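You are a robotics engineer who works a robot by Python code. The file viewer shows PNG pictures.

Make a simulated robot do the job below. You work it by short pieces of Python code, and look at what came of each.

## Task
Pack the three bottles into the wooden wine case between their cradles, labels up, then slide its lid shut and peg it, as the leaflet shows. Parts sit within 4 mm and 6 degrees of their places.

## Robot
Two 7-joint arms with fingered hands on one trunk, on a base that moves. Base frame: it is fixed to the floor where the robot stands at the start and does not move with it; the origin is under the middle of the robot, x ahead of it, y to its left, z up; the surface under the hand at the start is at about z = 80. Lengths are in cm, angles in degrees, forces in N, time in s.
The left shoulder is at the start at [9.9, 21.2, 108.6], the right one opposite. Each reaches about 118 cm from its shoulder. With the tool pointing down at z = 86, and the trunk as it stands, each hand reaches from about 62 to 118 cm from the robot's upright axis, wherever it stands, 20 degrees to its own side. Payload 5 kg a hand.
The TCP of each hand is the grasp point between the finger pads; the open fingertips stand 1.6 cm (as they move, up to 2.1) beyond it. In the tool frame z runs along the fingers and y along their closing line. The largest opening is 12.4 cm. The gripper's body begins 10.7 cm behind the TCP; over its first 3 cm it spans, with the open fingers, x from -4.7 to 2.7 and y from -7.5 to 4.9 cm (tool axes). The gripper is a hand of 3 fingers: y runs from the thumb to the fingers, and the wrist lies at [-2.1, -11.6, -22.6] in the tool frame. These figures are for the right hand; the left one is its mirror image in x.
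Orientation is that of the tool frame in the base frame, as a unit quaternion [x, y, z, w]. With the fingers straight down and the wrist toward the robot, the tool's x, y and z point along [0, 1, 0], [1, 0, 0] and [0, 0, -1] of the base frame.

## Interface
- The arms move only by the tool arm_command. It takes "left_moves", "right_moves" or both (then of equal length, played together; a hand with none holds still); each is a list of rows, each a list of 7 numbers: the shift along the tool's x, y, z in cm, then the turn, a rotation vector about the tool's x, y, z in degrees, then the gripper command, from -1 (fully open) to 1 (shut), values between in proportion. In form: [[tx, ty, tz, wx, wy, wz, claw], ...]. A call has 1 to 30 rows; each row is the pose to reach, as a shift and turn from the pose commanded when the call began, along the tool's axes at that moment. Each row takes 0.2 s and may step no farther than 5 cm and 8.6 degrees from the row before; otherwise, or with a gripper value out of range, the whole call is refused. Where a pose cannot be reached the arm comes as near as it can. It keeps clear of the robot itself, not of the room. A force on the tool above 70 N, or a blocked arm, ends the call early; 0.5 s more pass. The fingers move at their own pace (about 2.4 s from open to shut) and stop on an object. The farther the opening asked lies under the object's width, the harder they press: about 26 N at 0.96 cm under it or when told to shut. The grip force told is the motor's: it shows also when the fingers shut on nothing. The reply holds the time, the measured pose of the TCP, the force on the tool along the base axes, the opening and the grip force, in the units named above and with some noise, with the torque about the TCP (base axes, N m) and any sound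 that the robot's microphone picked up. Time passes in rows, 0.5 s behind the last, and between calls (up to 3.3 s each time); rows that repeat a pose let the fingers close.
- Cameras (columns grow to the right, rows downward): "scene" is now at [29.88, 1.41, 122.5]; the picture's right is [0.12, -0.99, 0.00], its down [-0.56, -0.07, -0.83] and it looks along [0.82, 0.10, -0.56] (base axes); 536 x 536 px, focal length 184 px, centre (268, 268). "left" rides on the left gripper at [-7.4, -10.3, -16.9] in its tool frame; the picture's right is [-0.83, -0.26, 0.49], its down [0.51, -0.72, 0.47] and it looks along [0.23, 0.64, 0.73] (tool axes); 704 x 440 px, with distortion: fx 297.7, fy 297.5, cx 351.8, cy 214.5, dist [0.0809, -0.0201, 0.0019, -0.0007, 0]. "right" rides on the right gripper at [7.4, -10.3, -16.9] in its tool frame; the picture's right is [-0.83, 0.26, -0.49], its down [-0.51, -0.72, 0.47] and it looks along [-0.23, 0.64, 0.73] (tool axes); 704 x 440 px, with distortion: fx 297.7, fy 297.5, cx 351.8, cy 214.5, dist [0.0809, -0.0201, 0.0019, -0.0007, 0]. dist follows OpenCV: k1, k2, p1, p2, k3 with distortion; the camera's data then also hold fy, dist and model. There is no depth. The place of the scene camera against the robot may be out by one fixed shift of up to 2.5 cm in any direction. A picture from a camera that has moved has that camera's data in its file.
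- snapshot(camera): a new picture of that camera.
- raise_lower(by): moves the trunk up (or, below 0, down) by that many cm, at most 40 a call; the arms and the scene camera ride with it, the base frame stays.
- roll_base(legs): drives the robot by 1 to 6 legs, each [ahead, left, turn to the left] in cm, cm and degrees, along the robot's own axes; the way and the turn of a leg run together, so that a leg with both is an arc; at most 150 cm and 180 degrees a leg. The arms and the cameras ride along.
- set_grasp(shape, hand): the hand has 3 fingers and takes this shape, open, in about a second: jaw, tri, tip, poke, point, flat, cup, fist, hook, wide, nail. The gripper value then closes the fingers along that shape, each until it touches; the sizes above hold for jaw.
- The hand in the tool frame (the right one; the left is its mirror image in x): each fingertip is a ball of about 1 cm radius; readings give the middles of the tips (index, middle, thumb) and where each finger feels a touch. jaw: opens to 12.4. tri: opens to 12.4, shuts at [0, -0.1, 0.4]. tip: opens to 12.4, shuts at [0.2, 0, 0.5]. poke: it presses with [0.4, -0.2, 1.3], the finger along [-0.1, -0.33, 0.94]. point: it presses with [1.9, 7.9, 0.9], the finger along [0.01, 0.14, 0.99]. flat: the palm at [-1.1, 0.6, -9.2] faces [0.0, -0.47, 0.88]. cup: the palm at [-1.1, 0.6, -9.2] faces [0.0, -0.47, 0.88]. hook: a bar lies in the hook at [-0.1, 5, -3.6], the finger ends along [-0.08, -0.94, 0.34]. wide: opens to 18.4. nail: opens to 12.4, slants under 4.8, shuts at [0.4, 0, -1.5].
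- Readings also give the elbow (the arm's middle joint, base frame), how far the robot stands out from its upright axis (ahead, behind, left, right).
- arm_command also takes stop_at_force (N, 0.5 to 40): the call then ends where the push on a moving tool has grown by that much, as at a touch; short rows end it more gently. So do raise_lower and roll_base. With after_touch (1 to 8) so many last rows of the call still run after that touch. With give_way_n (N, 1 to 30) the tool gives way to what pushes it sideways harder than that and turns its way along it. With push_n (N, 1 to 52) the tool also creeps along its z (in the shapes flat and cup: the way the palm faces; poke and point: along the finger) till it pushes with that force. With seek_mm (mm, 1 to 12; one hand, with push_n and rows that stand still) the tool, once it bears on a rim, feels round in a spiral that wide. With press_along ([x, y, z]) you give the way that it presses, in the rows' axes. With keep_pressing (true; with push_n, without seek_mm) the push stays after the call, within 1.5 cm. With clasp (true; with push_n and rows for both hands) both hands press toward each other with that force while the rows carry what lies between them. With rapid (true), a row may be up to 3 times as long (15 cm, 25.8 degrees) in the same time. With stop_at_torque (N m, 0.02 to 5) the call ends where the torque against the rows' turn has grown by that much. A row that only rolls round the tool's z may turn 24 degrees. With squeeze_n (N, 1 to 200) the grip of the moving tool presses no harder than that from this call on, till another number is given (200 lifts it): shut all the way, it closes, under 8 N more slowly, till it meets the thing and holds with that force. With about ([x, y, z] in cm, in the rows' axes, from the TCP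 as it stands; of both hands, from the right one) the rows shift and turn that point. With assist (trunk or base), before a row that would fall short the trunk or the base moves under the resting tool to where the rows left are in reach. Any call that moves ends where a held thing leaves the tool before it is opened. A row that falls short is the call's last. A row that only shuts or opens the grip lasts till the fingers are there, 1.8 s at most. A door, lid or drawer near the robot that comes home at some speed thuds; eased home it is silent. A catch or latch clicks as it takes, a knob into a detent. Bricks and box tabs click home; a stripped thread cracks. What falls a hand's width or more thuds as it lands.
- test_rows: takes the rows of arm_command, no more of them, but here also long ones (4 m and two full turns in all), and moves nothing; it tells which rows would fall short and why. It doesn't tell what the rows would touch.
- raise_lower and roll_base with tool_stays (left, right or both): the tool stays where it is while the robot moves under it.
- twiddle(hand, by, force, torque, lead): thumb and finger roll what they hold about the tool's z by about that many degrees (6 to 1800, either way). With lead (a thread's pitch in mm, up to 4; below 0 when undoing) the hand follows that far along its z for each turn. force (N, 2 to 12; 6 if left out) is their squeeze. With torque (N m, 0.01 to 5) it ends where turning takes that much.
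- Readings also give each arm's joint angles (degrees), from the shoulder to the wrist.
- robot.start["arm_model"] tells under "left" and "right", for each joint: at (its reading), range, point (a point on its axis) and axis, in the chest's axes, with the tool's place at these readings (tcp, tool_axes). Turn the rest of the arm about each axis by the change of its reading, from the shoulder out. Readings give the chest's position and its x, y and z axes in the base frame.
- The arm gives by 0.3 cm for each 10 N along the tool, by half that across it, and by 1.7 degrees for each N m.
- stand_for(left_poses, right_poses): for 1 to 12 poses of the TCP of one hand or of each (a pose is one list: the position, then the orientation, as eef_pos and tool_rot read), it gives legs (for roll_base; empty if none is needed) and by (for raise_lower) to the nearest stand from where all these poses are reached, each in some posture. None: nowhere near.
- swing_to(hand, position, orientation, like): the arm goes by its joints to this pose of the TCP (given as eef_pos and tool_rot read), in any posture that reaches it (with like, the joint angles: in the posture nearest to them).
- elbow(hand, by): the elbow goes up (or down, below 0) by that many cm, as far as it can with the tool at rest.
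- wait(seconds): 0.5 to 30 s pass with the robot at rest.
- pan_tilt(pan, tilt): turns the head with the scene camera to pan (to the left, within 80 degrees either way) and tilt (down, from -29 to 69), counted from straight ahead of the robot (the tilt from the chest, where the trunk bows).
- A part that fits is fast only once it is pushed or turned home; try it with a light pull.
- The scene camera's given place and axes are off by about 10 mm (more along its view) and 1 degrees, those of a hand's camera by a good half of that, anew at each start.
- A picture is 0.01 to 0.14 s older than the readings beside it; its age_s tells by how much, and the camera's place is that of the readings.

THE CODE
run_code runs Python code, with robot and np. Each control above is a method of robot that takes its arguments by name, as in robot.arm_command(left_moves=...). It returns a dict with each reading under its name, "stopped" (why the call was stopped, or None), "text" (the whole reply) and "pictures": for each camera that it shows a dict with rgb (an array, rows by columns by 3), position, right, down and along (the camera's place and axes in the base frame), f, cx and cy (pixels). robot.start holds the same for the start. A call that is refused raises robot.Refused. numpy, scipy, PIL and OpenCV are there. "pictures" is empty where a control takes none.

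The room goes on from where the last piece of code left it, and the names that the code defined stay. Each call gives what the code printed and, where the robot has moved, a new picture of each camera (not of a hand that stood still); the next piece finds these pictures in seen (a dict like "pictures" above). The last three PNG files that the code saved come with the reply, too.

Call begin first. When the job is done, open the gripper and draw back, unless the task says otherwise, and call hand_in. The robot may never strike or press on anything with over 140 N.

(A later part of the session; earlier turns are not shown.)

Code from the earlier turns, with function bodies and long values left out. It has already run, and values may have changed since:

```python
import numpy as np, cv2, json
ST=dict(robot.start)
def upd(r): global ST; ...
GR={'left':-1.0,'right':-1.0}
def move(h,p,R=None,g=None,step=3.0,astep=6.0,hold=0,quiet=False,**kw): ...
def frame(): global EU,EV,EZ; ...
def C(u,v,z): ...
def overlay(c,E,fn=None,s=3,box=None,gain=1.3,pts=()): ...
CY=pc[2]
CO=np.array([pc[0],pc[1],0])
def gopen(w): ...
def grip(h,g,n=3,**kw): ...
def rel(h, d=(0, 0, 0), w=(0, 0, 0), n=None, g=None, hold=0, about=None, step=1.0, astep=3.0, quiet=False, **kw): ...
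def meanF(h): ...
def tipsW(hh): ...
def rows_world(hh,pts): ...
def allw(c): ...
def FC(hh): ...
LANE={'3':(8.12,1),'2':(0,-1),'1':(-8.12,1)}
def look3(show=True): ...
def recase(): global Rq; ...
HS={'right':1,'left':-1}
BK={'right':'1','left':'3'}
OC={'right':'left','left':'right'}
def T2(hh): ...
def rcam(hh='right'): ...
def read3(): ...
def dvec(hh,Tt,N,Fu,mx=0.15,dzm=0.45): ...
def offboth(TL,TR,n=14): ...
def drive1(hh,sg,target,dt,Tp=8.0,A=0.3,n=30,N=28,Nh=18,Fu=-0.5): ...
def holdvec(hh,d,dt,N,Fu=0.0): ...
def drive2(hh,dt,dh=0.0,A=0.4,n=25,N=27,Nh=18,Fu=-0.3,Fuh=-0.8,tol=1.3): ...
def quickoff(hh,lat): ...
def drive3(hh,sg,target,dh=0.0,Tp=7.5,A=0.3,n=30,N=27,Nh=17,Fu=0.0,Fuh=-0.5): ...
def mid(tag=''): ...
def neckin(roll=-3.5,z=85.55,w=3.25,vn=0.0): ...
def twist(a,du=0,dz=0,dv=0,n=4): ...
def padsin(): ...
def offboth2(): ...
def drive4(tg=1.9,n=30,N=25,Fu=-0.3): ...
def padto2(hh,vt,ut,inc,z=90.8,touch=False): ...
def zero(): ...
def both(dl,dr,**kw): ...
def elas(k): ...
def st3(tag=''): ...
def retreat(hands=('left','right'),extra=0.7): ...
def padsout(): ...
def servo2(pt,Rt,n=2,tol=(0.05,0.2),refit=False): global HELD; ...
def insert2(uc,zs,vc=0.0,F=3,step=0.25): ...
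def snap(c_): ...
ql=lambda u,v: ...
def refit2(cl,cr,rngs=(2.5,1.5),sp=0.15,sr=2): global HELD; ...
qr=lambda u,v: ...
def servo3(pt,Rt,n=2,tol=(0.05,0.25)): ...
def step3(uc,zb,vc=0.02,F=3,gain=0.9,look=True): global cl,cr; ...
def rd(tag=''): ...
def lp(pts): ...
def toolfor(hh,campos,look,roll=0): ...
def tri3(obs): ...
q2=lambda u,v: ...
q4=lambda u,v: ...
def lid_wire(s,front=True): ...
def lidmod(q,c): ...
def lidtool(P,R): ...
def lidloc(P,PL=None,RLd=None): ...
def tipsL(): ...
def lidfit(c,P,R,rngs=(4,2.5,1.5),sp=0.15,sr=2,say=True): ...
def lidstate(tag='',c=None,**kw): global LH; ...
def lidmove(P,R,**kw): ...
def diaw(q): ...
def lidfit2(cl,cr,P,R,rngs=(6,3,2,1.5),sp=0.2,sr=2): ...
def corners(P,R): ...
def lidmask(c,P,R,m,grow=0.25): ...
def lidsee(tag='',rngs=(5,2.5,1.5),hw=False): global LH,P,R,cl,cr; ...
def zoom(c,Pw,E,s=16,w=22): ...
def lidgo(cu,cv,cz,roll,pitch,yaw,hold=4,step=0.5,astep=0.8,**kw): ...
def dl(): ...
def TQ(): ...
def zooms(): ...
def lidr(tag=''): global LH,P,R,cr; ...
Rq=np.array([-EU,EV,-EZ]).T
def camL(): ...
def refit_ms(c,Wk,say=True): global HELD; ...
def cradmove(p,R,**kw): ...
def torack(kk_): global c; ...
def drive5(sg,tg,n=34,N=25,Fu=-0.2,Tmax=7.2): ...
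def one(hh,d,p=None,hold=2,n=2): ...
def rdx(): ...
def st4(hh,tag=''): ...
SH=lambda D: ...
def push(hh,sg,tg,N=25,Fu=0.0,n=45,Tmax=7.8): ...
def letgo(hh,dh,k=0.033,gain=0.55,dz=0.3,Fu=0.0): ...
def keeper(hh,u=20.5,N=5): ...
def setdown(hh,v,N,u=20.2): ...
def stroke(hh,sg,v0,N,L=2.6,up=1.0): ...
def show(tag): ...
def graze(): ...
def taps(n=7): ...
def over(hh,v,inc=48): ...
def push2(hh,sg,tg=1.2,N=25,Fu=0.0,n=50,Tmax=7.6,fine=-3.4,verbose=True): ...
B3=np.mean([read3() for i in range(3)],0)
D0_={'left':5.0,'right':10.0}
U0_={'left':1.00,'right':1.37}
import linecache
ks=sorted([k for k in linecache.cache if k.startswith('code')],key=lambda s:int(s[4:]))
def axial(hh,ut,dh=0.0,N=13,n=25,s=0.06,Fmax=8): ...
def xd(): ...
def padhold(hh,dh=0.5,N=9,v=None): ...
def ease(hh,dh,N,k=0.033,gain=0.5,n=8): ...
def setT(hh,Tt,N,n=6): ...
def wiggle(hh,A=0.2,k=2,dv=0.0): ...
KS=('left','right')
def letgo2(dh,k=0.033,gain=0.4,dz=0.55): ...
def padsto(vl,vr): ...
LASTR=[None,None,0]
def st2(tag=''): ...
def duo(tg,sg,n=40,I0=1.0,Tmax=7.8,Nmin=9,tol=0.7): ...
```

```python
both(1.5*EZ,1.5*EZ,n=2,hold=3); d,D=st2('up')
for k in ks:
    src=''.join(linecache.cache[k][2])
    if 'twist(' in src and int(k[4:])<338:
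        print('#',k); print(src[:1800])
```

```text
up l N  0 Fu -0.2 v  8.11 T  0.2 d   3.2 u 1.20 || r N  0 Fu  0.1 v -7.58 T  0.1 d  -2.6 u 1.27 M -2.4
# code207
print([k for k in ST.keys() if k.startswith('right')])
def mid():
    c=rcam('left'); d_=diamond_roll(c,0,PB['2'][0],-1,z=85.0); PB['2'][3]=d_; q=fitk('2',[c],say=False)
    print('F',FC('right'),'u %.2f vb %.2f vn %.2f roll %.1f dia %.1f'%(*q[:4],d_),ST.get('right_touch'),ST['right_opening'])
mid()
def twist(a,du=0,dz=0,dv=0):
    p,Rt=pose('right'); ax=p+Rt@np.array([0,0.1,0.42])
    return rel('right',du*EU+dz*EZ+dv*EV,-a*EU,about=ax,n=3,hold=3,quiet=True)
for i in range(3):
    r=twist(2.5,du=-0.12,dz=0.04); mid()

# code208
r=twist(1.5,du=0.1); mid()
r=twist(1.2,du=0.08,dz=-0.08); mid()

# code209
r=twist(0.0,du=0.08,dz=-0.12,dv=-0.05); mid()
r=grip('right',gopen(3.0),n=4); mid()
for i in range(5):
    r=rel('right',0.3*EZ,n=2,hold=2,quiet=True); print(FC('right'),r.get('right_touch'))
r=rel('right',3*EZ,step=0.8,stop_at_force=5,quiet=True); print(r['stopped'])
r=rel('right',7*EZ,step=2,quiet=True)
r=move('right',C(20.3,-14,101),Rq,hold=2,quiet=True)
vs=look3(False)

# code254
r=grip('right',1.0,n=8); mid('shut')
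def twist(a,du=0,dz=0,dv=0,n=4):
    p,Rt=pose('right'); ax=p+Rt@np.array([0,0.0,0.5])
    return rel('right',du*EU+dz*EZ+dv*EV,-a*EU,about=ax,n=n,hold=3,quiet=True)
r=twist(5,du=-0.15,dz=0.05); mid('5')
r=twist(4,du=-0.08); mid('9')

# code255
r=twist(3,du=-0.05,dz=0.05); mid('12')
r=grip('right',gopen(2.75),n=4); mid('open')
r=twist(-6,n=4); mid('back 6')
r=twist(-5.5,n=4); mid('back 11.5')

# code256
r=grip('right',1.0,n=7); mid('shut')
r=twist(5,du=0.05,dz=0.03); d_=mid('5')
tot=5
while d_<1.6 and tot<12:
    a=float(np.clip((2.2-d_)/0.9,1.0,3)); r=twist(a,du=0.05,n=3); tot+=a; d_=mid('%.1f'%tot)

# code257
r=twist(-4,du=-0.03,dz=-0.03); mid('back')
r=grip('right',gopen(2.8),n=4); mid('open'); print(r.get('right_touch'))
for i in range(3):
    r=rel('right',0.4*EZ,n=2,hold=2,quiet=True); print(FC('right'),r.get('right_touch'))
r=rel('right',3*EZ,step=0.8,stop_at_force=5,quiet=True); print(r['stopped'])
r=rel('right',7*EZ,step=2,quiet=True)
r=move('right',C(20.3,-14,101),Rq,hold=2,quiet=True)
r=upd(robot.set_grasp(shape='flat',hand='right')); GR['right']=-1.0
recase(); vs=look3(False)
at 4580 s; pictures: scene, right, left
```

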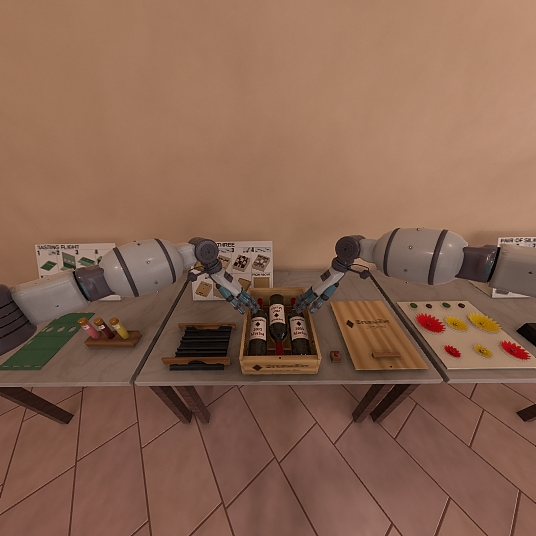

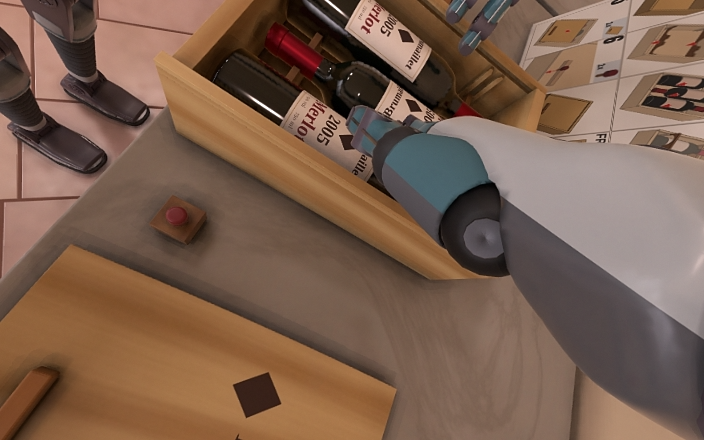

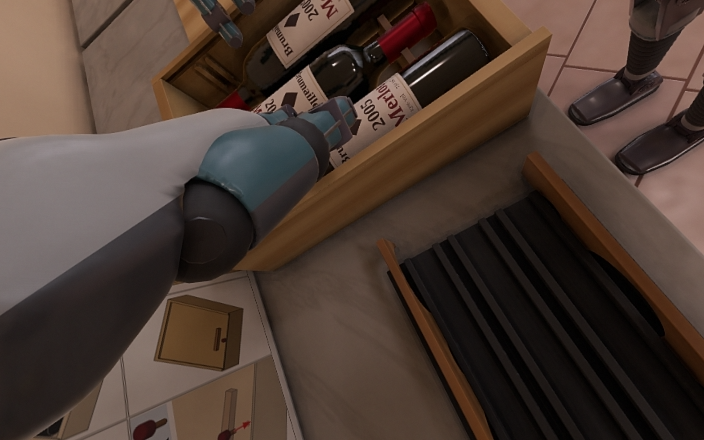

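```python
vs=padsout(); print(CO,CY)
```

```text
5 169 med 0.25 [54.06 10.2   8.32]
2.5 150 med 0.16 [54.06 10.2   8.32]
1.5 164 med 0.16 [54.06 10.2   8.33]
dia R/L [0.5 0.2] 3 u 1.26 v_body 8.07 v_neck 7.72 roll 2.9 z 84.97 | psi 3.7
dia R/L [7.2 8.5] 2 u 31.68 v_body 0.06 v_neck -0.18 roll 8.3 z 85.02 | psi 7.4
dia R/L [-2.6 -3.2] 1 u 1.31 v_body -8.36 v_neck -8.13 roll -0.2 z 84.97 | psi 3.7
[54.06 10.2   0.  ] 8.329156691851294
at 4589 s; pictures: scene, right, left
```

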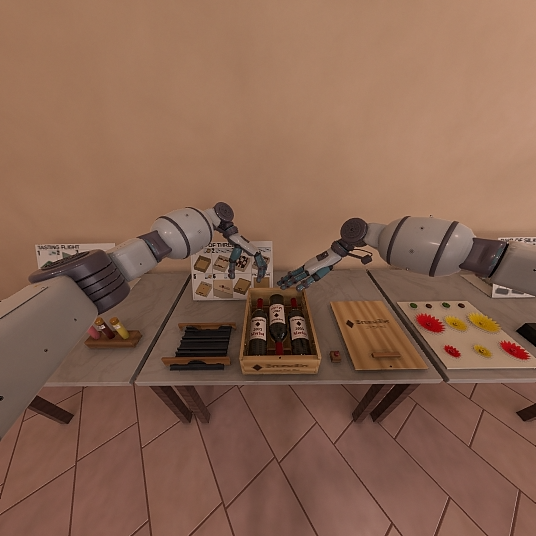

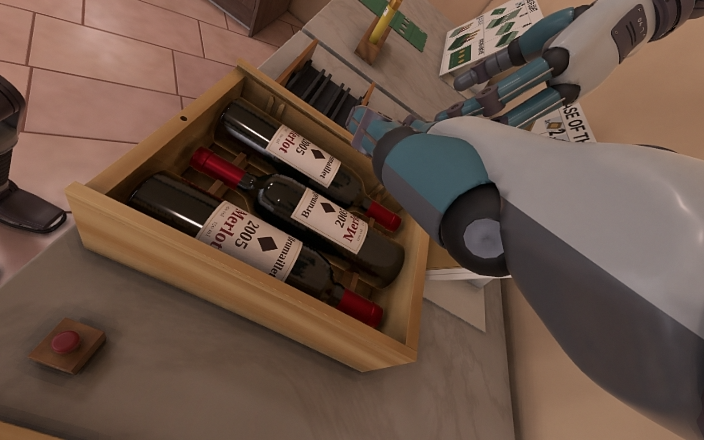

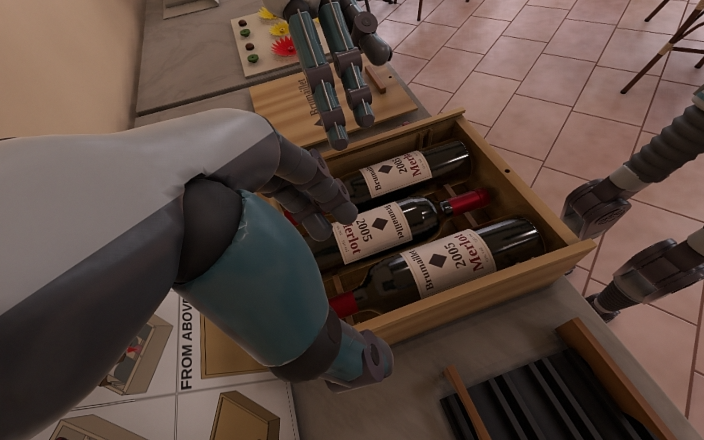

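```python
r=move('right',C(12,-10,101),Rq,quiet=True)
r=upd(robot.set_grasp(shape='tip',hand='right')); GR['right']=-1.0
pn,Rn=neckin(roll=5.0,vn=-0.15)
r=move('right',pn+9*EZ,Rn,g=gopen(3.25),hold=10,quiet=True)
r=move('right',pn+2.6*EZ,Rn,hold=3,step=1.5,quiet=True); print(r['stopped'],tipsW('right')); mid('above')
c=rcam('left'); zoomf=overlay(c,allw(c),'a.png',2)
```

```text
None [[ 3.8   2.45 87.47]
 [ 4.56 -0.05 93.93]
 [ 3.81 -2.76 88.06]]
above F [ 0.14  0.18 -0.24] u 31.66 vb 0.10 vn -0.46 roll 9.6 | dia L -0.1 M 8.4 R -2.9 [None, [-1.38, 12.81, -1.11], None] 3.25
at 4597 s; pictures: scene, right, a.png
```

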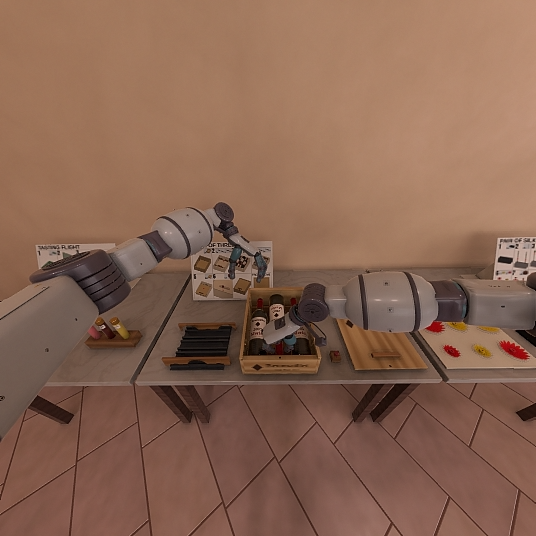

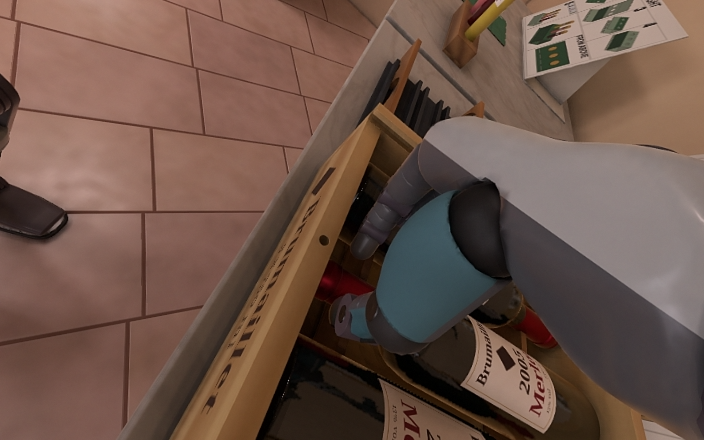

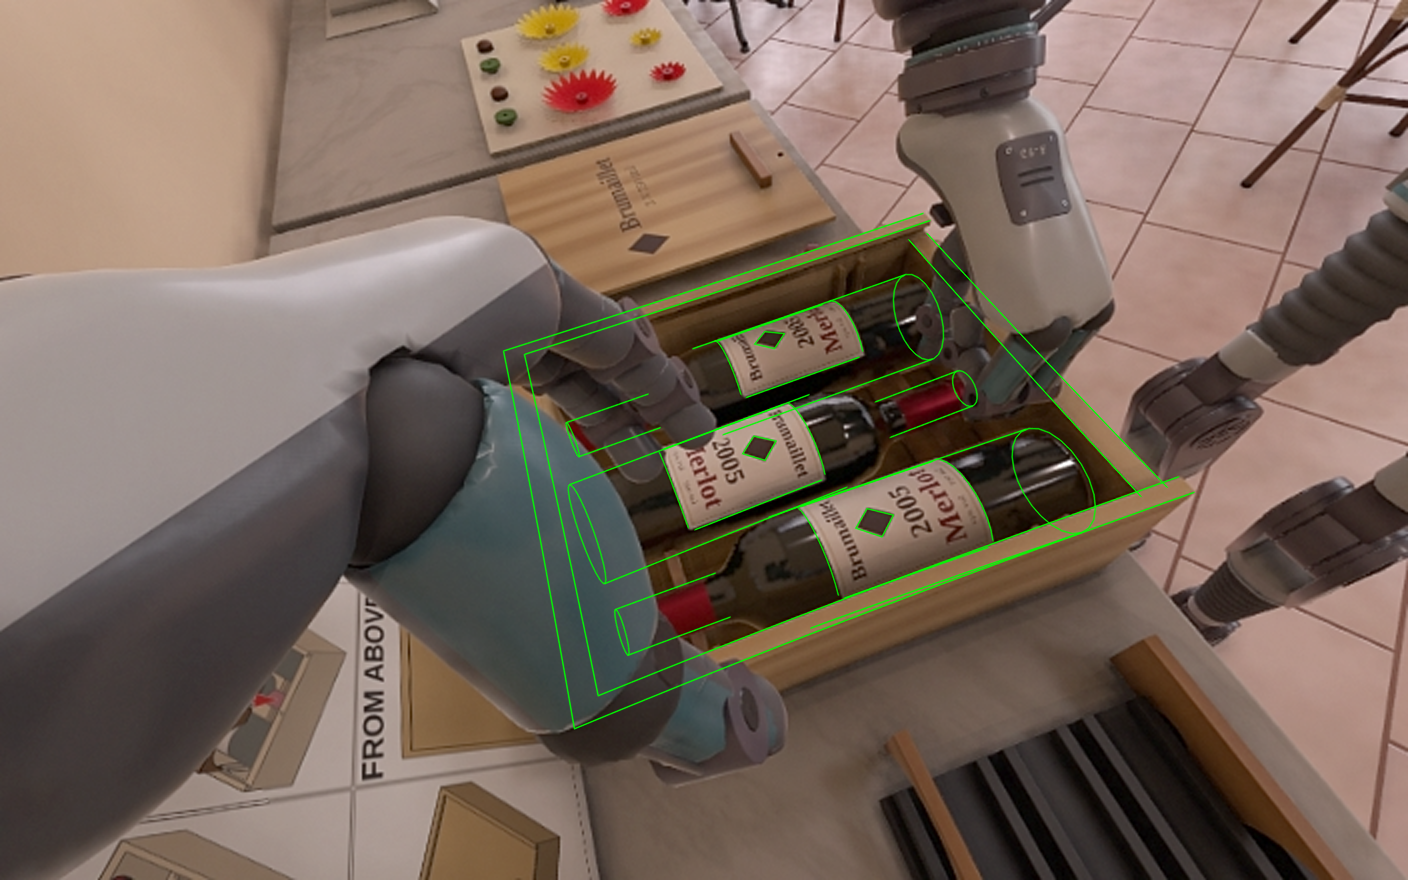

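```python
ST['right_touch']=None
r=move('right',pn,Rn,step=0.4,stop_at_force=3.5,hold=3,quiet=True); print(r['stopped'],r.get('right_touch'),tipsW('right')); mid('down')
if not r['stopped']:
    r=grip('right',1.0,n=8,squeeze_n=200); mid('shut')
    r=twist(-4,du=-0.12,dz=0.04); mid('-4')
    r=twist(-3,du=-0.12); mid('-7')
```

```text
None [[0.18, 4.54, -1.73], None, None] [[ 3.82  2.36 84.83]
 [ 4.61 -0.04 91.27]
 [ 3.9  -2.75 85.39]]
down F [ 0.1  -1.42  0.66] u 31.65 vb -0.07 vn -0.14 roll 9.1 | dia L 0.8 M 8.6 R -3.5 [[0.18, 4.54, -1.73], None, None] 3.26
shut F [0.38 1.1  0.19] u 31.64 vb 0.01 vn -0.30 roll 10.0 | dia L 2.7 M 9.0 R -5.1 [[0.24, 1.46, 0.64], None, [-0.05, -1.37, 0.37]] 2.19
-4 F [2.06 0.26 0.37] u 31.61 vb -0.14 vn -0.17 roll 7.7 | dia L 3.1 M 6.1 R -5.7 [[0.12, 1.47, 0.53], None, [-0.03, -1.38, 0.33]] 2.2
-7 F [ 2.44 -0.1  -0.31] u 31.55 vb -0.17 vn -0.25 roll 5.7 | dia L 3.1 M 3.1 R -5.9 [[0.2, 1.48, 0.53], None, [0.05, -1.36, 0.26]] 2.17
at 4609 s; pictures: scene, right
```

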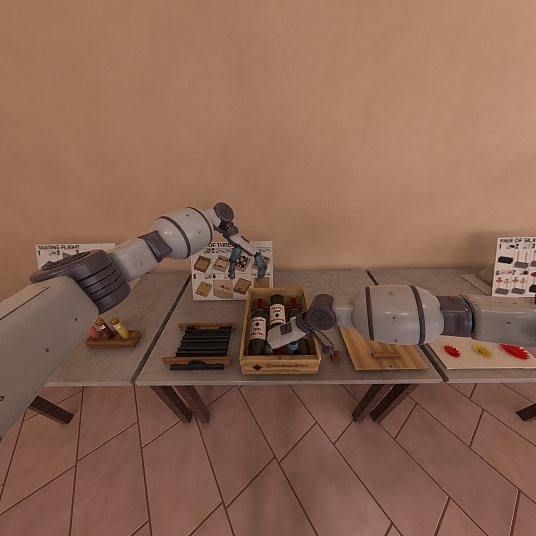

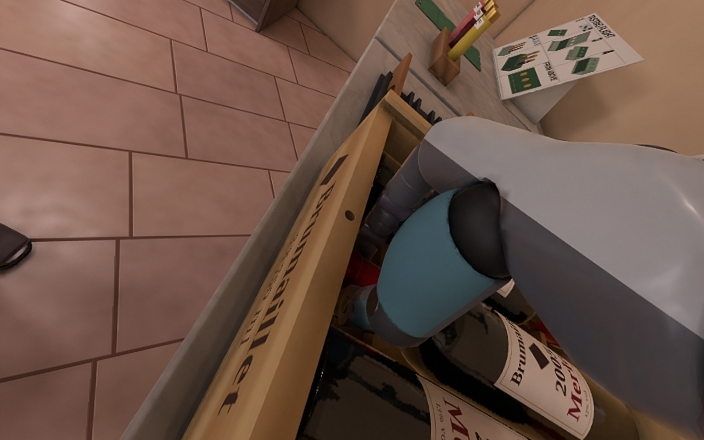

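```python
r=twist(-2.5,du=-0.12); mid('-9.5')
r=twist(-2.5,du=-0.1); mid('-12')
r=twist(-2,du=-0.06); mid('-14')
```

```text
-9.5 F [ 2.58  0.35 -0.1 ] u 31.44 vb -0.16 vn -0.21 roll 4.0 | dia L 3.1 M 1.9 R -5.9 [[0.24, 1.51, 0.41], None, [0.07, -1.34, 0.29]] 2.16
-12 F [ 2.28 -0.2   0.17] u 31.30 vb -0.13 vn -0.18 roll 0.6 | dia L 3.1 M -1.2 R -5.8 [[0.2, 1.56, 0.61], None, [0.01, -1.34, 0.3]] 2.16
-14 F [3.26 2.08 0.06] u 31.22 vb -0.19 vn -0.11 roll -0.5 | dia L 3.0 M -2.7 R -5.8 [[0.19, 1.59, 0.51], None, [-0.03, -1.27, 0.22]] 2.16
at 4614 s; pictures: scene, right
```

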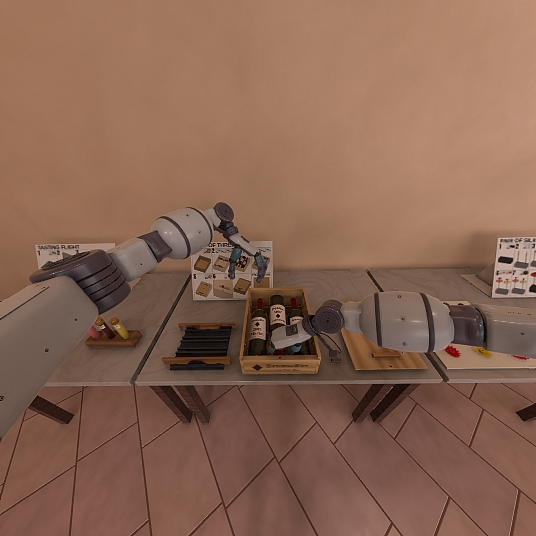

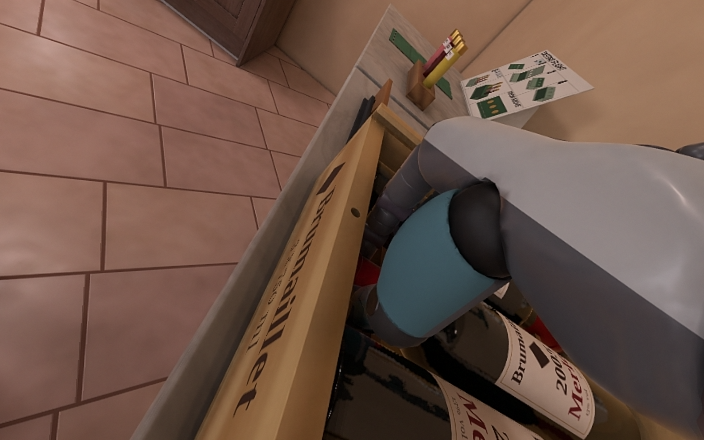

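```python
r=twist(5,du=0.25); mid('+5')
r=twist(5,du=0.1); d_=mid('+10')
r=twist(3,du=0.05); d_=mid('+13')
if d_<7.3: r=twist(2.5,du=0.0); d_=mid('+15.5')
r=twist(-2.5,du=-0.03); mid('back')
r=grip('right',gopen(2.85),n=4); mid('open')
r=rel('right',4*EZ,step=0.8,stop_at_force=5,quiet=True); print(r['stopped'])
r=rel('right',7*EZ,step=2,quiet=True)
r=move('right',C(20.3,-14,101),Rq,hold=2,quiet=True)
r=upd(robot.set_grasp(shape='flat',hand='right')); GR['right']=-1.0
recase(); vs=look3(False)
```

```text
+5 F [-1.43  0.2  -0.02] u 31.26 vb -0.10 vn -0.16 roll 2.6 | dia L 3.1 M 1.3 R -5.8 [[0.16, 1.5, 0.59], None, [0.06, -1.32, 0.32]] 2.15
+10 F [-1.72  0.83  0.12] u 31.37 vb -0.03 vn -0.23 roll 5.2 | dia L 3.1 M 3.6 R -6.0 [[0.25, 1.45, 0.57], None, [0.1, -1.37, 0.43]] 2.12
+13 F [-2.17  1.67  0.34] u 31.43 vb -0.09 vn -0.09 roll 8.4 | dia L 3.2 M 7.7 R -6.0 [[0.2, 1.55, 0.64], None, [0.12, -1.5, 0.43]] 2.12
back F [-1.01  0.93 -0.34] u 31.42 vb -0.12 vn -0.13 roll 7.9 | dia L 3.3 M 6.4 R -6.5 [[0.21, 1.43, 0.53], None, [0.04, -1.43, 0.41]] 2.12
open F [-0.18  0.41 -0.2 ] u 31.43 vb -0.02 vn -0.12 roll 8.1 | dia L 3.4 M 7.9 R -6.5 [[0.21, 1.43, 0.53], None, [0.04, -1.43, 0.41]] 2.92
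None
5 174 med 0.38 [54.01 10.22  8.28]
2.5 156 med 0.25 [54.01 10.22  8.27]
1.5 169 med 0.24 [54.01 10.22  8.28]
dia R/L [3.6 3.6] 3 u 1.28 v_body 8.17 v_neck 7.84 roll 4.5 z 85.00 | psi 3.7
dia R/L [7.4 7.9] 2 u 31.48 v_body 0.11 v_neck -0.08 roll 6.6 z 85.03 | psi 4.9
dia R/L [-6.4 -6.3] 1 u 1.33 v_body -8.22 v_neck -8.14 roll -5.1 z 84.98 | psi -3.5
at 4628 s; pictures: scene, right
```

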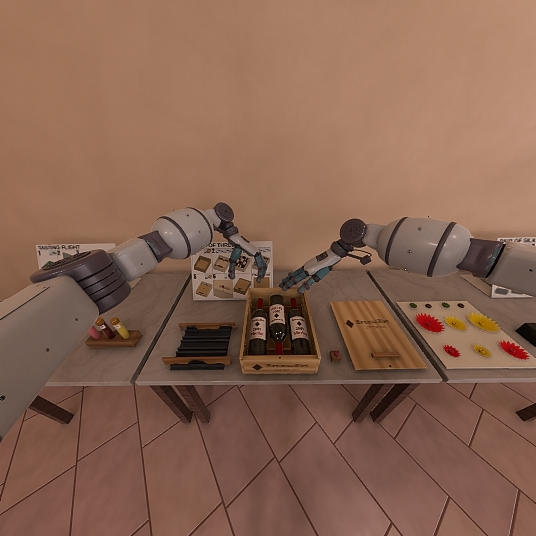

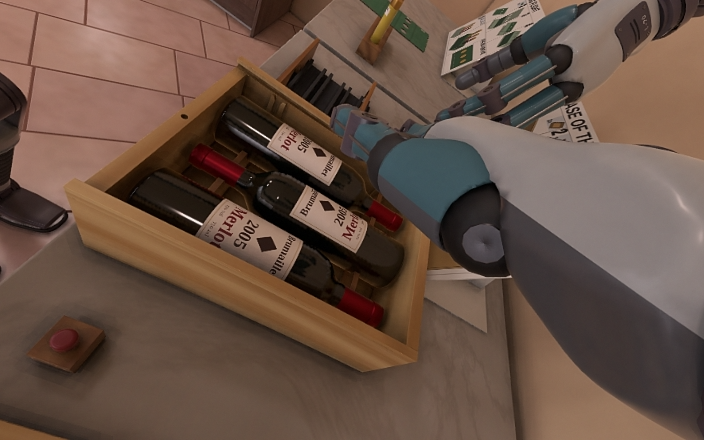

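```python
padsin(); LASTR[0]=None
over('left',8.6,47); over('right',-8.6,47)
padsto(8.6,-8.7)
d=duo({'left':-1.2,'right':2.0},{'left':-1,'right':1},n=40,I0=0.8)
d=letgo2({'left':-1.0,'right':1.8})
```

```text
start l N  0 Fu -0.3 v  8.52 T -0.0 d   7.1 u 1.22 || r N  0 Fu -0.1 v -8.71 T -0.1 d  -5.9 u 1.28 M -2.7
  l N  0 Fu  0.5 v  8.59 T  0.0 d   7.0 u 1.22 || r N  0 Fu  0.1 v -8.63 T -0.4 d  -5.5 u 1.28 M -2.6
  l N  2 Fu  0.1 v  8.65 T -0.3 d   5.9 u 1.22 || r N  2 Fu  0.3 v -8.67 T  0.8 d  -5.8 u 1.28 M -2.3
  l N  5 Fu  1.1 v  8.52 T -0.8 d   1.9 u 1.22 || r N  6 Fu  0.2 v -8.44 T  2.6 d  -3.5 u 1.28 M -2.0
  l N  7 Fu  0.5 v  8.49 T -0.7 d   1.9 u 1.27 || r N 10 Fu  0.9 v -8.54 T  1.8 d  -3.1 u 1.28 M -2.2
  l N 10 Fu -0.3 v  8.38 T -1.9 d   1.4 u 1.27 || r N 11 Fu  1.0 v -8.66 T  2.0 d  -3.4 u 1.38 M -2.4
  l N 10 Fu  0.3 v  8.35 T -2.0 d   0.8 u 1.27 || r N 14 Fu  0.3 v -8.48 T  3.2 d  -3.1 u 1.23 M -2.2
  l N  9 Fu  0.2 v  8.38 T -1.1 d   0.1 u 1.27 || r N 15 Fu  0.2 v -8.46 T  4.4 d  -2.4 u 1.28 M -1.8
  l N  9 Fu -0.3 v  8.34 T -1.3 d  -0.5 u 1.22 || r N 12 Fu  0.2 v -8.44 T  3.4 d  -2.1 u 1.28 M -1.7
  l N  9 Fu -0.1 v  8.33 T -1.9 d  -1.3 u 1.27 || r N 14 Fu -0.0 v -8.38 T  4.9 d  -1.9 u 1.28 M -1.5
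  l N  8 Fu  0.1 v  8.37 T -0.0 d  -1.6 u 1.27 || r N 13 Fu -0.7 v -8.29 T  3.9 d  -2.0 u 1.28 M -1.5
  l N  8 Fu -0.3 v  8.40 T  0.2 d  -2.0 u 1.27 || r N 14 Fu -0.6 v -8.41 T  3.2 d  -1.8 u 1.28 M -1.2
  l N  8 Fu -0.2 v  8.37 T  0.6 d  -2.2 u 1.27 || r N 15 Fu -0.3 v -8.23 T  4.1 d  -0.8 u 1.28 M -0.9
  l N  9 Fu  0.0 v  8.62 T  0.5 d  -0.0 u 1.22 || r N 13 Fu -0.2 v -8.21 T  1.7 d   1.2 u 1.28 M -0.8
   done
rel l N  9 Fu  0.0 v  8.62 T  0.5 d  -0.1 u 1.22 || r N 13 Fu -0.2 v -8.21 T  1.7 d   1.2 u 1.28 M -0.7
  - l N  2 Fu  0.1 v  8.03 T  0.1 d  -3.5 u 1.22 || r N  9 Fu -0.5 v -8.24 T  0.3 d   1.2 u 1.28 M -0.3
  - l N  0 Fu  0.0 v  8.39 T -0.0 d  -4.8 u 1.22 || r N  4 Fu  0.3 v -8.03 T  0.7 d   2.6 u 1.28 M -0.5
  - l N -0 Fu -0.0 v  8.34 T -0.2 d  -5.8 u 1.22 || r N  0 Fu -0.1 v -7.99 T  0.1 d   3.3 u 1.28 M -0.4
off l N  0 Fu  0.1 v  8.29 T  0.3 d  -5.8 u 1.22 || r N  0 Fu -0.1 v -7.98 T  0.3 d   3.1 u 1.23 M -0.4
at 4681 s; pictures: scene, right, left
```

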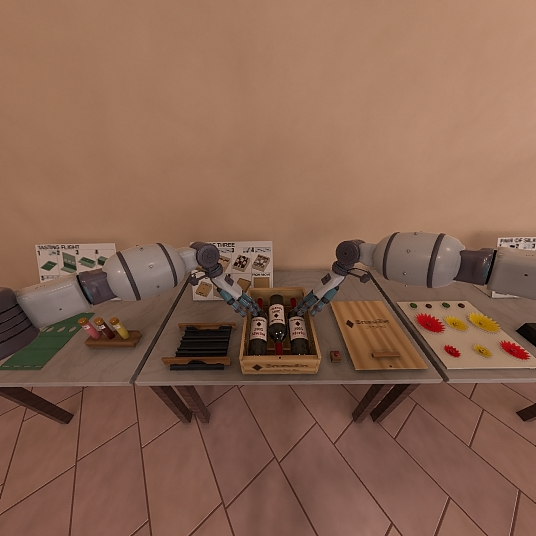

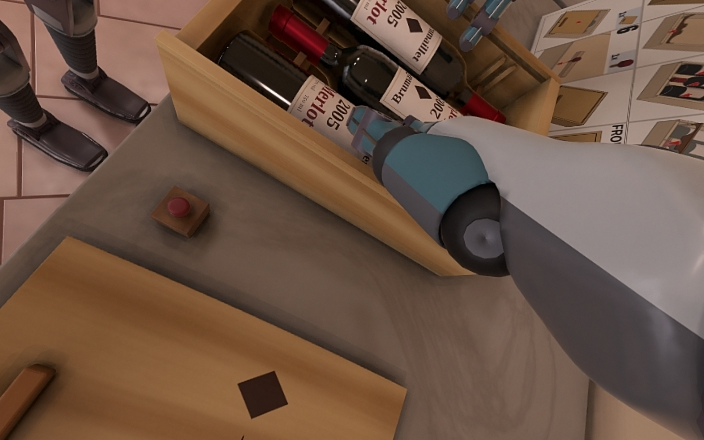

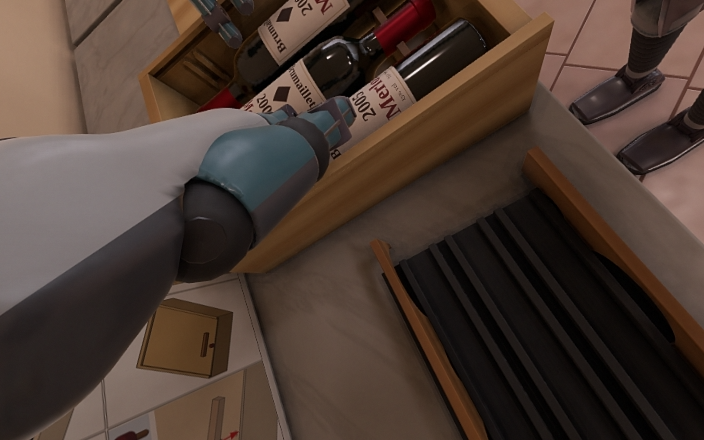

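```python
def duo(tg,sg,n=40,I0=1.0,Tmax=7.8,Nmin=7,tol=0.7):
    d,D=st2('start'); I={k:I0 for k in KS}; hist={k:[sg[k]*d[k]] for k in KS}; vel={k:0 for k in KS}; stall={k:0 for k in KS}
    for i in range(n):
        err={k:sg[k]*tg[k]-max(hist[k][-2:]) for k in KS}; pred={k:err[k]-0.8*min(vel[k],0.6) for k in KS}
        if all(-1.6<pred[k]<tol and 4<meanF(k)[2]<11.5 for k in KS): print('   done'); break
        mv={}; pu={k:None for k in KS}
        for k in KS:
            s=sg[k]; Tk=s*T2(k); F=meanF(k); o=OC[k]
            if s*(tipsW(k)[1][1]-LANE[BK[k]][0])>1.2: print('   off top',k); return d
            Td=float(np.clip(0.6*pred[k]+I[k]*(pred[k]>tol)+0.2,-2.0,Tmax))
            if pred[k]>tol:
                if vel[k]<0.25 and Tk>Td-1.3: I[k]=min(I[k]+0.4,5); stall[k]+=1
                else: stall[k]=0
                if stall[k]>=2 and Tk>Tmax-1.4: pu[k]=s*(0.25 if err[k]>6 else 0.15); stall[k]=1
                if pred[k]<2: I[k]=min(I[k],1.6)
            else: I[k]=0.5
            Nd=float(np.clip(abs(Td)/0.3,Nmin,25))
            dz=float(np.clip((Nd-F[2])*0.08,-0.45,0.45)) if abs(F[2]-Nd)>1.2 else 0
            Tc=s*np.sign(Td)*min(abs(Td),0.32*max(F[2]+8*dz,0)); e=Tc-T2(k) if F[2]>1.5 else 0
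            if abs(e)<0.3: e=0
            lim=0.09 if s*e>0 else (0.2 if Tk>Td+2.5 else 0.08)
            Fu=float(np.clip(-5*(1.38-D['u'+k]),-0.9,0.9))
            du=-float(np.clip(0.03*(Fu-F@EU)+0.08*dz,-0.15,0.15)); beta=(tipsW(k)[1][1]-LANE[BK[k]][0])/4.2
            ff=-(0.13*HS[k]+0.3*beta)*dz if F[2]>1.5 else 0
            mv[k]=(float(np.clip(0.045*e,-lim,lim))+ff)*EV-dz*EZ+du*EU
        r=both(mv['left'],mv['right'],n=2,hold=2,pl=pu['left'],pr=pu['right'])
        if r['stopped']: print('FORCE STOP',r['stopped']); break
        d,D=st2('P' if any(pu.values()) else ' ')
        for k in KS:
            b0=max(hist[k][-2:]); hist[k].append(sg[k]*d[k]); vel[k]=max(max(hist[k][-2:])-b0,0)
    return d
def off2():
    L={}
    for k in KS:
        N=meanF(k)[2]; z=N/8.0+0.2; v=HS[k]*0.022*N-0.03*T2(k); d_=z*EZ+v*EV+0.08*z*EU
        L[k]=[d_*0.34,d_*0.67,d_,d_+0.6*EZ,d_+1.2*EZ]+[d_+1.2*EZ]*3
    upd(robot.arm_command(left_moves=rows_world('left',L['left']),right_moves=rows_world('right',L['right']))); return st2('off')[0]
padsto(7.6,-8.5)
d=duo({'left':2.3,'right':2.3},{'left':1,'right':1},n=40,I0=0.8)
d=off2()
```

```text
start l N -0 Fu -0.0 v  7.61 T -0.6 d  -6.0 u 1.22 || r N  0 Fu  0.0 v -8.55 T  0.2 d   3.2 u 1.28 M -0.3
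  l N  0 Fu  0.3 v  7.54 T  0.4 d  -5.7 u 1.22 || r N  0 Fu -0.3 v -8.51 T  0.4 d   3.2 u 1.28 M -0.5
  l N  1 Fu  0.2 v  7.18 T -0.6 d  -7.2 u 1.22 || r N  2 Fu -0.1 v -8.50 T  0.1 d   4.0 u 1.23 M -0.1
  l N  5 Fu  0.7 v  7.14 T -0.6 d  -8.0 u 1.22 || r N  5 Fu  0.7 v -8.41 T  1.0 d   5.3 u 1.23 M -0.3
  l N  7 Fu  0.3 v  7.18 T  0.6 d  -8.5 u 1.22 || r N  5 Fu  1.1 v -8.27 T -0.0 d   5.6 u 1.23 M -0.1
  l N 10 Fu  0.6 v  7.39 T  1.6 d  -7.9 u 1.22 || r N  7 Fu  0.3 v -8.59 T -0.9 d   1.5 u 1.23 M -0.1
  l N 14 Fu  0.0 v  7.29 T  1.1 d  -6.8 u 1.22 || r N  6 Fu -0.2 v -8.61 T -0.4 d   2.1 u 1.23 M 0.1
  l N 17 Fu -0.3 v  7.29 T  1.2 d  -6.1 u 1.22 || r N  6 Fu  0.1 v -8.83 T -0.8 d  -0.1 u 1.23 M 0.3
  l N 18 Fu  0.1 v  7.39 T  4.2 d  -5.7 u 1.22 || r N  6 Fu  0.1 v -8.77 T -0.4 d   3.5 u 1.23 M 0.7
  l N 19 Fu  0.5 v  7.53 T  5.6 d  -4.3 u 1.17 || r N  7 Fu -0.2 v -8.56 T -0.6 d   1.4 u 1.23 M 0.4
  l N 18 Fu  0.0 v  7.65 T  5.2 d  -3.0 u 1.27 || r N  7 Fu -0.4 v -8.83 T -0.6 d   3.0 u 1.23 M 0.4
  l N 15 Fu -0.3 v  7.49 T  2.8 d  -3.1 u 1.22 || r N  7 Fu -0.6 v -8.70 T -0.9 d   2.0 u 1.28 M 0.3
  l N 14 Fu -0.5 v  7.44 T  2.1 d  -4.1 u 1.22 || r N  7 Fu -0.2 v -8.72 T -0.7 d   2.1 u 1.28 M 0.5
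  l N 14 Fu -0.5 v  7.51 T  2.9 d  -3.8 u 1.27 || r N  7 Fu -0.4 v -8.64 T -0.2 d   3.2 u 1.33 M 0.8
  l N 15 Fu -0.6 v  7.58 T  4.4 d  -3.0 u 1.27 || r N  7 Fu  0.1 v -8.67 T -1.0 d   3.6 u 1.33 M 0.8
  l N 14 Fu -0.3 v  7.57 T  4.6 d  -1.5 u 1.27 || r N  7 Fu  0.3 v -8.66 T -0.9 d   3.3 u 1.33 M 1.0
  l N 12 Fu -0.4 v  7.73 T  2.5 d   0.6 u 1.27 || r N  7 Fu -0.3 v -8.66 T -0.4 d   3.6 u 1.33 M 0.9
  l N  9 Fu  0.0 v  7.73 T  1.4 d   0.9 u 1.27 || r N  7 Fu -0.4 v -8.58 T -1.1 d   3.8 u 1.33 M 0.7
  l N  7 Fu -0.1 v  7.73 T  1.1 d   0.8 u 1.27 || r N  7 Fu -0.1 v -8.67 T  0.1 d   4.1 u 1.33 M 0.8
  l N  7 Fu -0.3 v  7.77 T  1.3 d   0.7 u 1.27 || r N  7 Fu -0.4 v -8.58 T -0.2 d   4.3 u 1.33 M 1.1
  l N  6 Fu  0.2 v  7.81 T  1.5 d   1.7 u 1.27 || r N  7 Fu  0.1 v -8.76 T -0.8 d   1.8 u 1.33 M 0.8
  l N  7 Fu -0.5 v  7.71 T -0.3 d   2.4 u 1.22 || r N  7 Fu -0.3 v -8.75 T -0.7 d   1.5 u 1.33 M 0.6
   done
off l N  0 Fu -0.3 v  7.87 T  0.2 d   3.0 u 1.27 || r N  0 Fu  0.0 v -8.53 T -0.4 d   3.3 u 1.33 M 1.0
at 4740 s; pictures: scene, right, left
```

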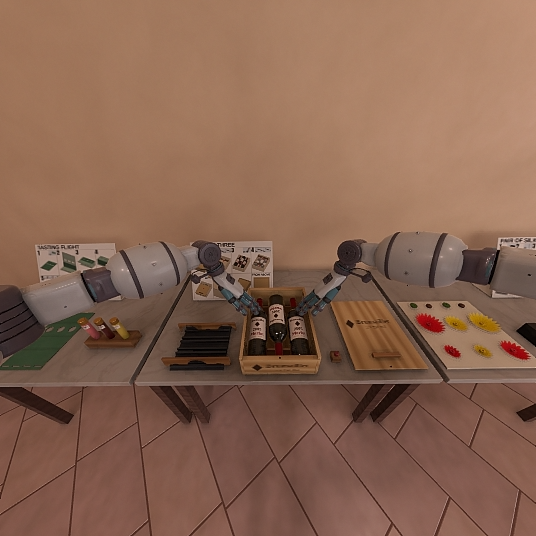

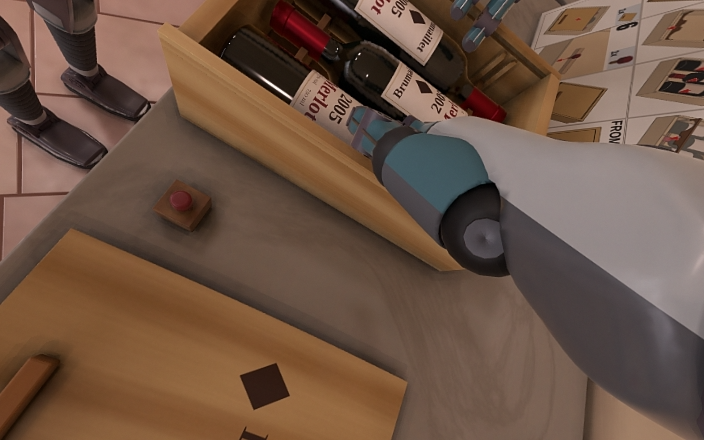

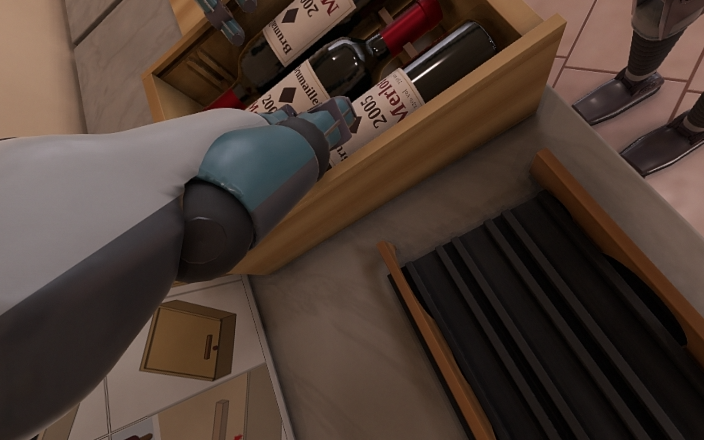

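```python
vs=padsout(); print(CO,CY)
```

```text
5 177 med 0.49 [54.08 10.26  8.38]
2.5 157 med 0.29 [54.08 10.26  8.38]
1.5 169 med 0.31 [54.08 10.26  8.38]
dia R/L [3.5 2.8] 3 u 1.32 v_body 8.19 v_neck 7.97 roll 3.0 z 84.99 | psi 2.0
dia R/L [10.9 10.9] 2 u 31.49 v_body 0.24 v_neck -0.09 roll 9.0 z 85.04 | psi 5.3
dia R/L [6.2 5.6] 1 u 1.33 v_body -8.07 v_neck -7.90 roll 3.9 z 84.98 | psi 3.1
[54.08 10.26  0.  ] 8.38420464377369
at 4748 s; pictures: scene, right, left
```

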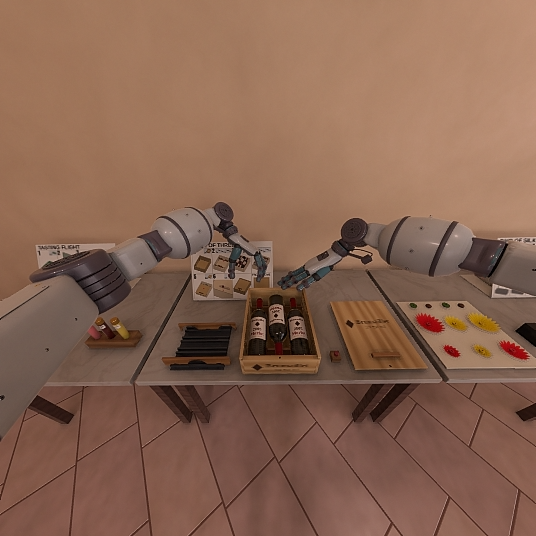

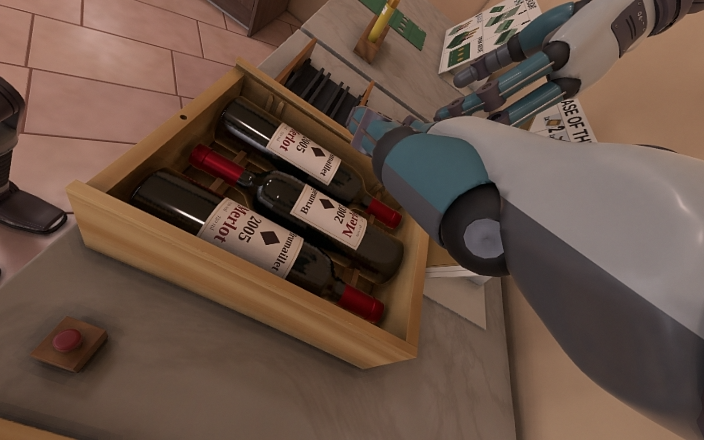

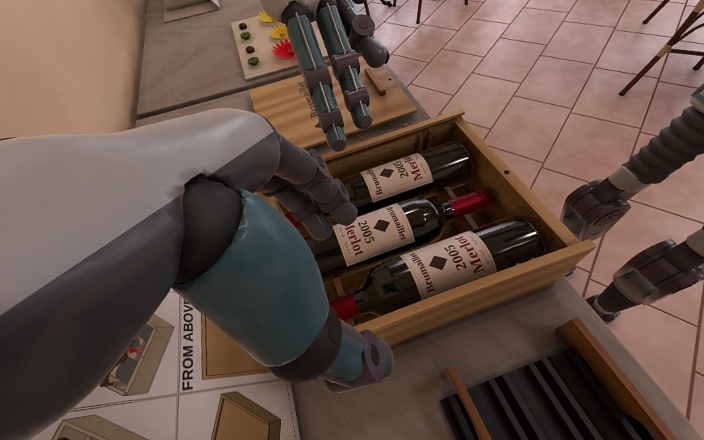

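```python
padsin(); LASTR[0]=None
over('left',8.6,47); over('right',-7.6,47); d,D=st2('in')
import io, contextlib
def run_duo(d,z0=0.4):
    sg={k:(-1 if d[k]>z0 else 1) for k in KS}
    vs_={k:LANE[BK[k]][0]-0.45*sg[k]+0.12*HS[k]*(-1) for k in KS}
    padsto(vs_['left'],vs_['right'])
    buf=io.StringIO()
    with contextlib.redirect_stdout(buf):
        d=duo({k:z0+1.3*sg[k] for k in KS},sg,n=30,I0=0.6,Nmin=6.5,tol=0.6)
    L=buf.getvalue().splitlines(); print(len(L),'steps'); print('\n'.join(L[-4:]))
    return off2()
for it in range(3):
    d=run_duo(d)
    if max(abs(d[k]-0.4) for k in KS)<2.1: break
```

```text
in l N  0 Fu -0.2 v  8.59 T -0.2 d   2.9 u 1.27 || r N  0 Fu -0.0 v -7.67 T  0.1 d   3.4 u 1.32 M 1.1
31 steps
  l N  6 Fu  0.3 v  8.65 T  0.1 d  -0.6 u 1.27 || r N 20 Fu -0.4 v -8.85 T -5.4 d   5.1 u 1.27 M -2.2
  l N  6 Fu  0.6 v  8.66 T -0.6 d  -1.9 u 1.27 || r N 21 Fu -0.4 v -8.79 T -5.7 d   5.4 u 1.27 M -2.0
  l N  6 Fu -0.1 v  8.75 T  0.6 d   0.0 u 1.27 || r N 22 Fu  0.4 v -8.80 T -6.7 d   5.2 u 1.27 M -2.2
P l N  6 Fu  0.1 v  8.86 T  0.4 d   2.2 u 1.27 || r N 24 Fu -0.3 v -8.80 T -8.3 d   5.1 u 1.32 M -2.4
off l N  0 Fu -0.0 v  8.57 T -0.1 d   2.8 u 1.27 || r N -0 Fu  0.1 v -8.49 T -0.1 d   6.9 u 1.27 M -1.9
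31 steps
  l N  6 Fu  0.1 v  8.58 T  0.2 d  -1.5 u 1.27 || r N 17 Fu -0.7 v -8.57 T -5.7 d   6.2 u 1.32 M -2.6
  l N  7 Fu  0.2 v  8.63 T  0.6 d  -1.5 u 1.27 || r N 20 Fu -0.7 v -8.62 T -4.5 d   6.0 u 1.27 M -2.7
  l N  7 Fu -0.1 v  8.69 T  0.4 d  -1.4 u 1.27 || r N 20 Fu -0.2 v -8.76 T -7.4 d   5.8 u 1.27 M -2.7
  l N  7 Fu -0.3 v  8.68 T  0.2 d  -0.6 u 1.32 || r N 20 Fu -0.6 v -8.79 T -7.1 d   5.2 u 1.27 M -2.5
off l N -0 Fu  0.1 v  8.62 T  0.2 d   2.1 u 1.27 || r N -0 Fu  0.2 v -8.52 T -0.1 d   9.2 u 1.27 M -2.3
32 steps
  l N  6 Fu  0.1 v  8.57 T  0.2 d  -1.0 u 1.32 || r N 22 Fu -0.8 v -8.73 T -7.0 d   4.9 u 1.22 M -2.4
  l N  6 Fu  0.1 v  8.58 T  0.1 d  -1.4 u 1.32 || r N 21 Fu -0.4 v -8.73 T -5.7 d   5.0 u 1.22 M -2.4
  l N  6 Fu -0.4 v  8.60 T  0.3 d  -1.4 u 1.17 || r N 21 Fu -0.8 v -8.78 T -7.0 d   4.8 u 1.22 M -2.6
P l N  6 Fu  0.3 v  8.55 T  0.5 d  -1.0 u 1.27 || r N 23 Fu -0.5 v -8.75 T -6.9 d   4.5 u 1.22 M -2.6
off l N  0 Fu  0.1 v  8.47 T -0.1 d  -1.2 u 1.27 || r N -0 Fu -0.2 v -8.54 T  0.1 d   8.6 u 1.27 M -2.3
at 4968 s; pictures: scene, right, left
```

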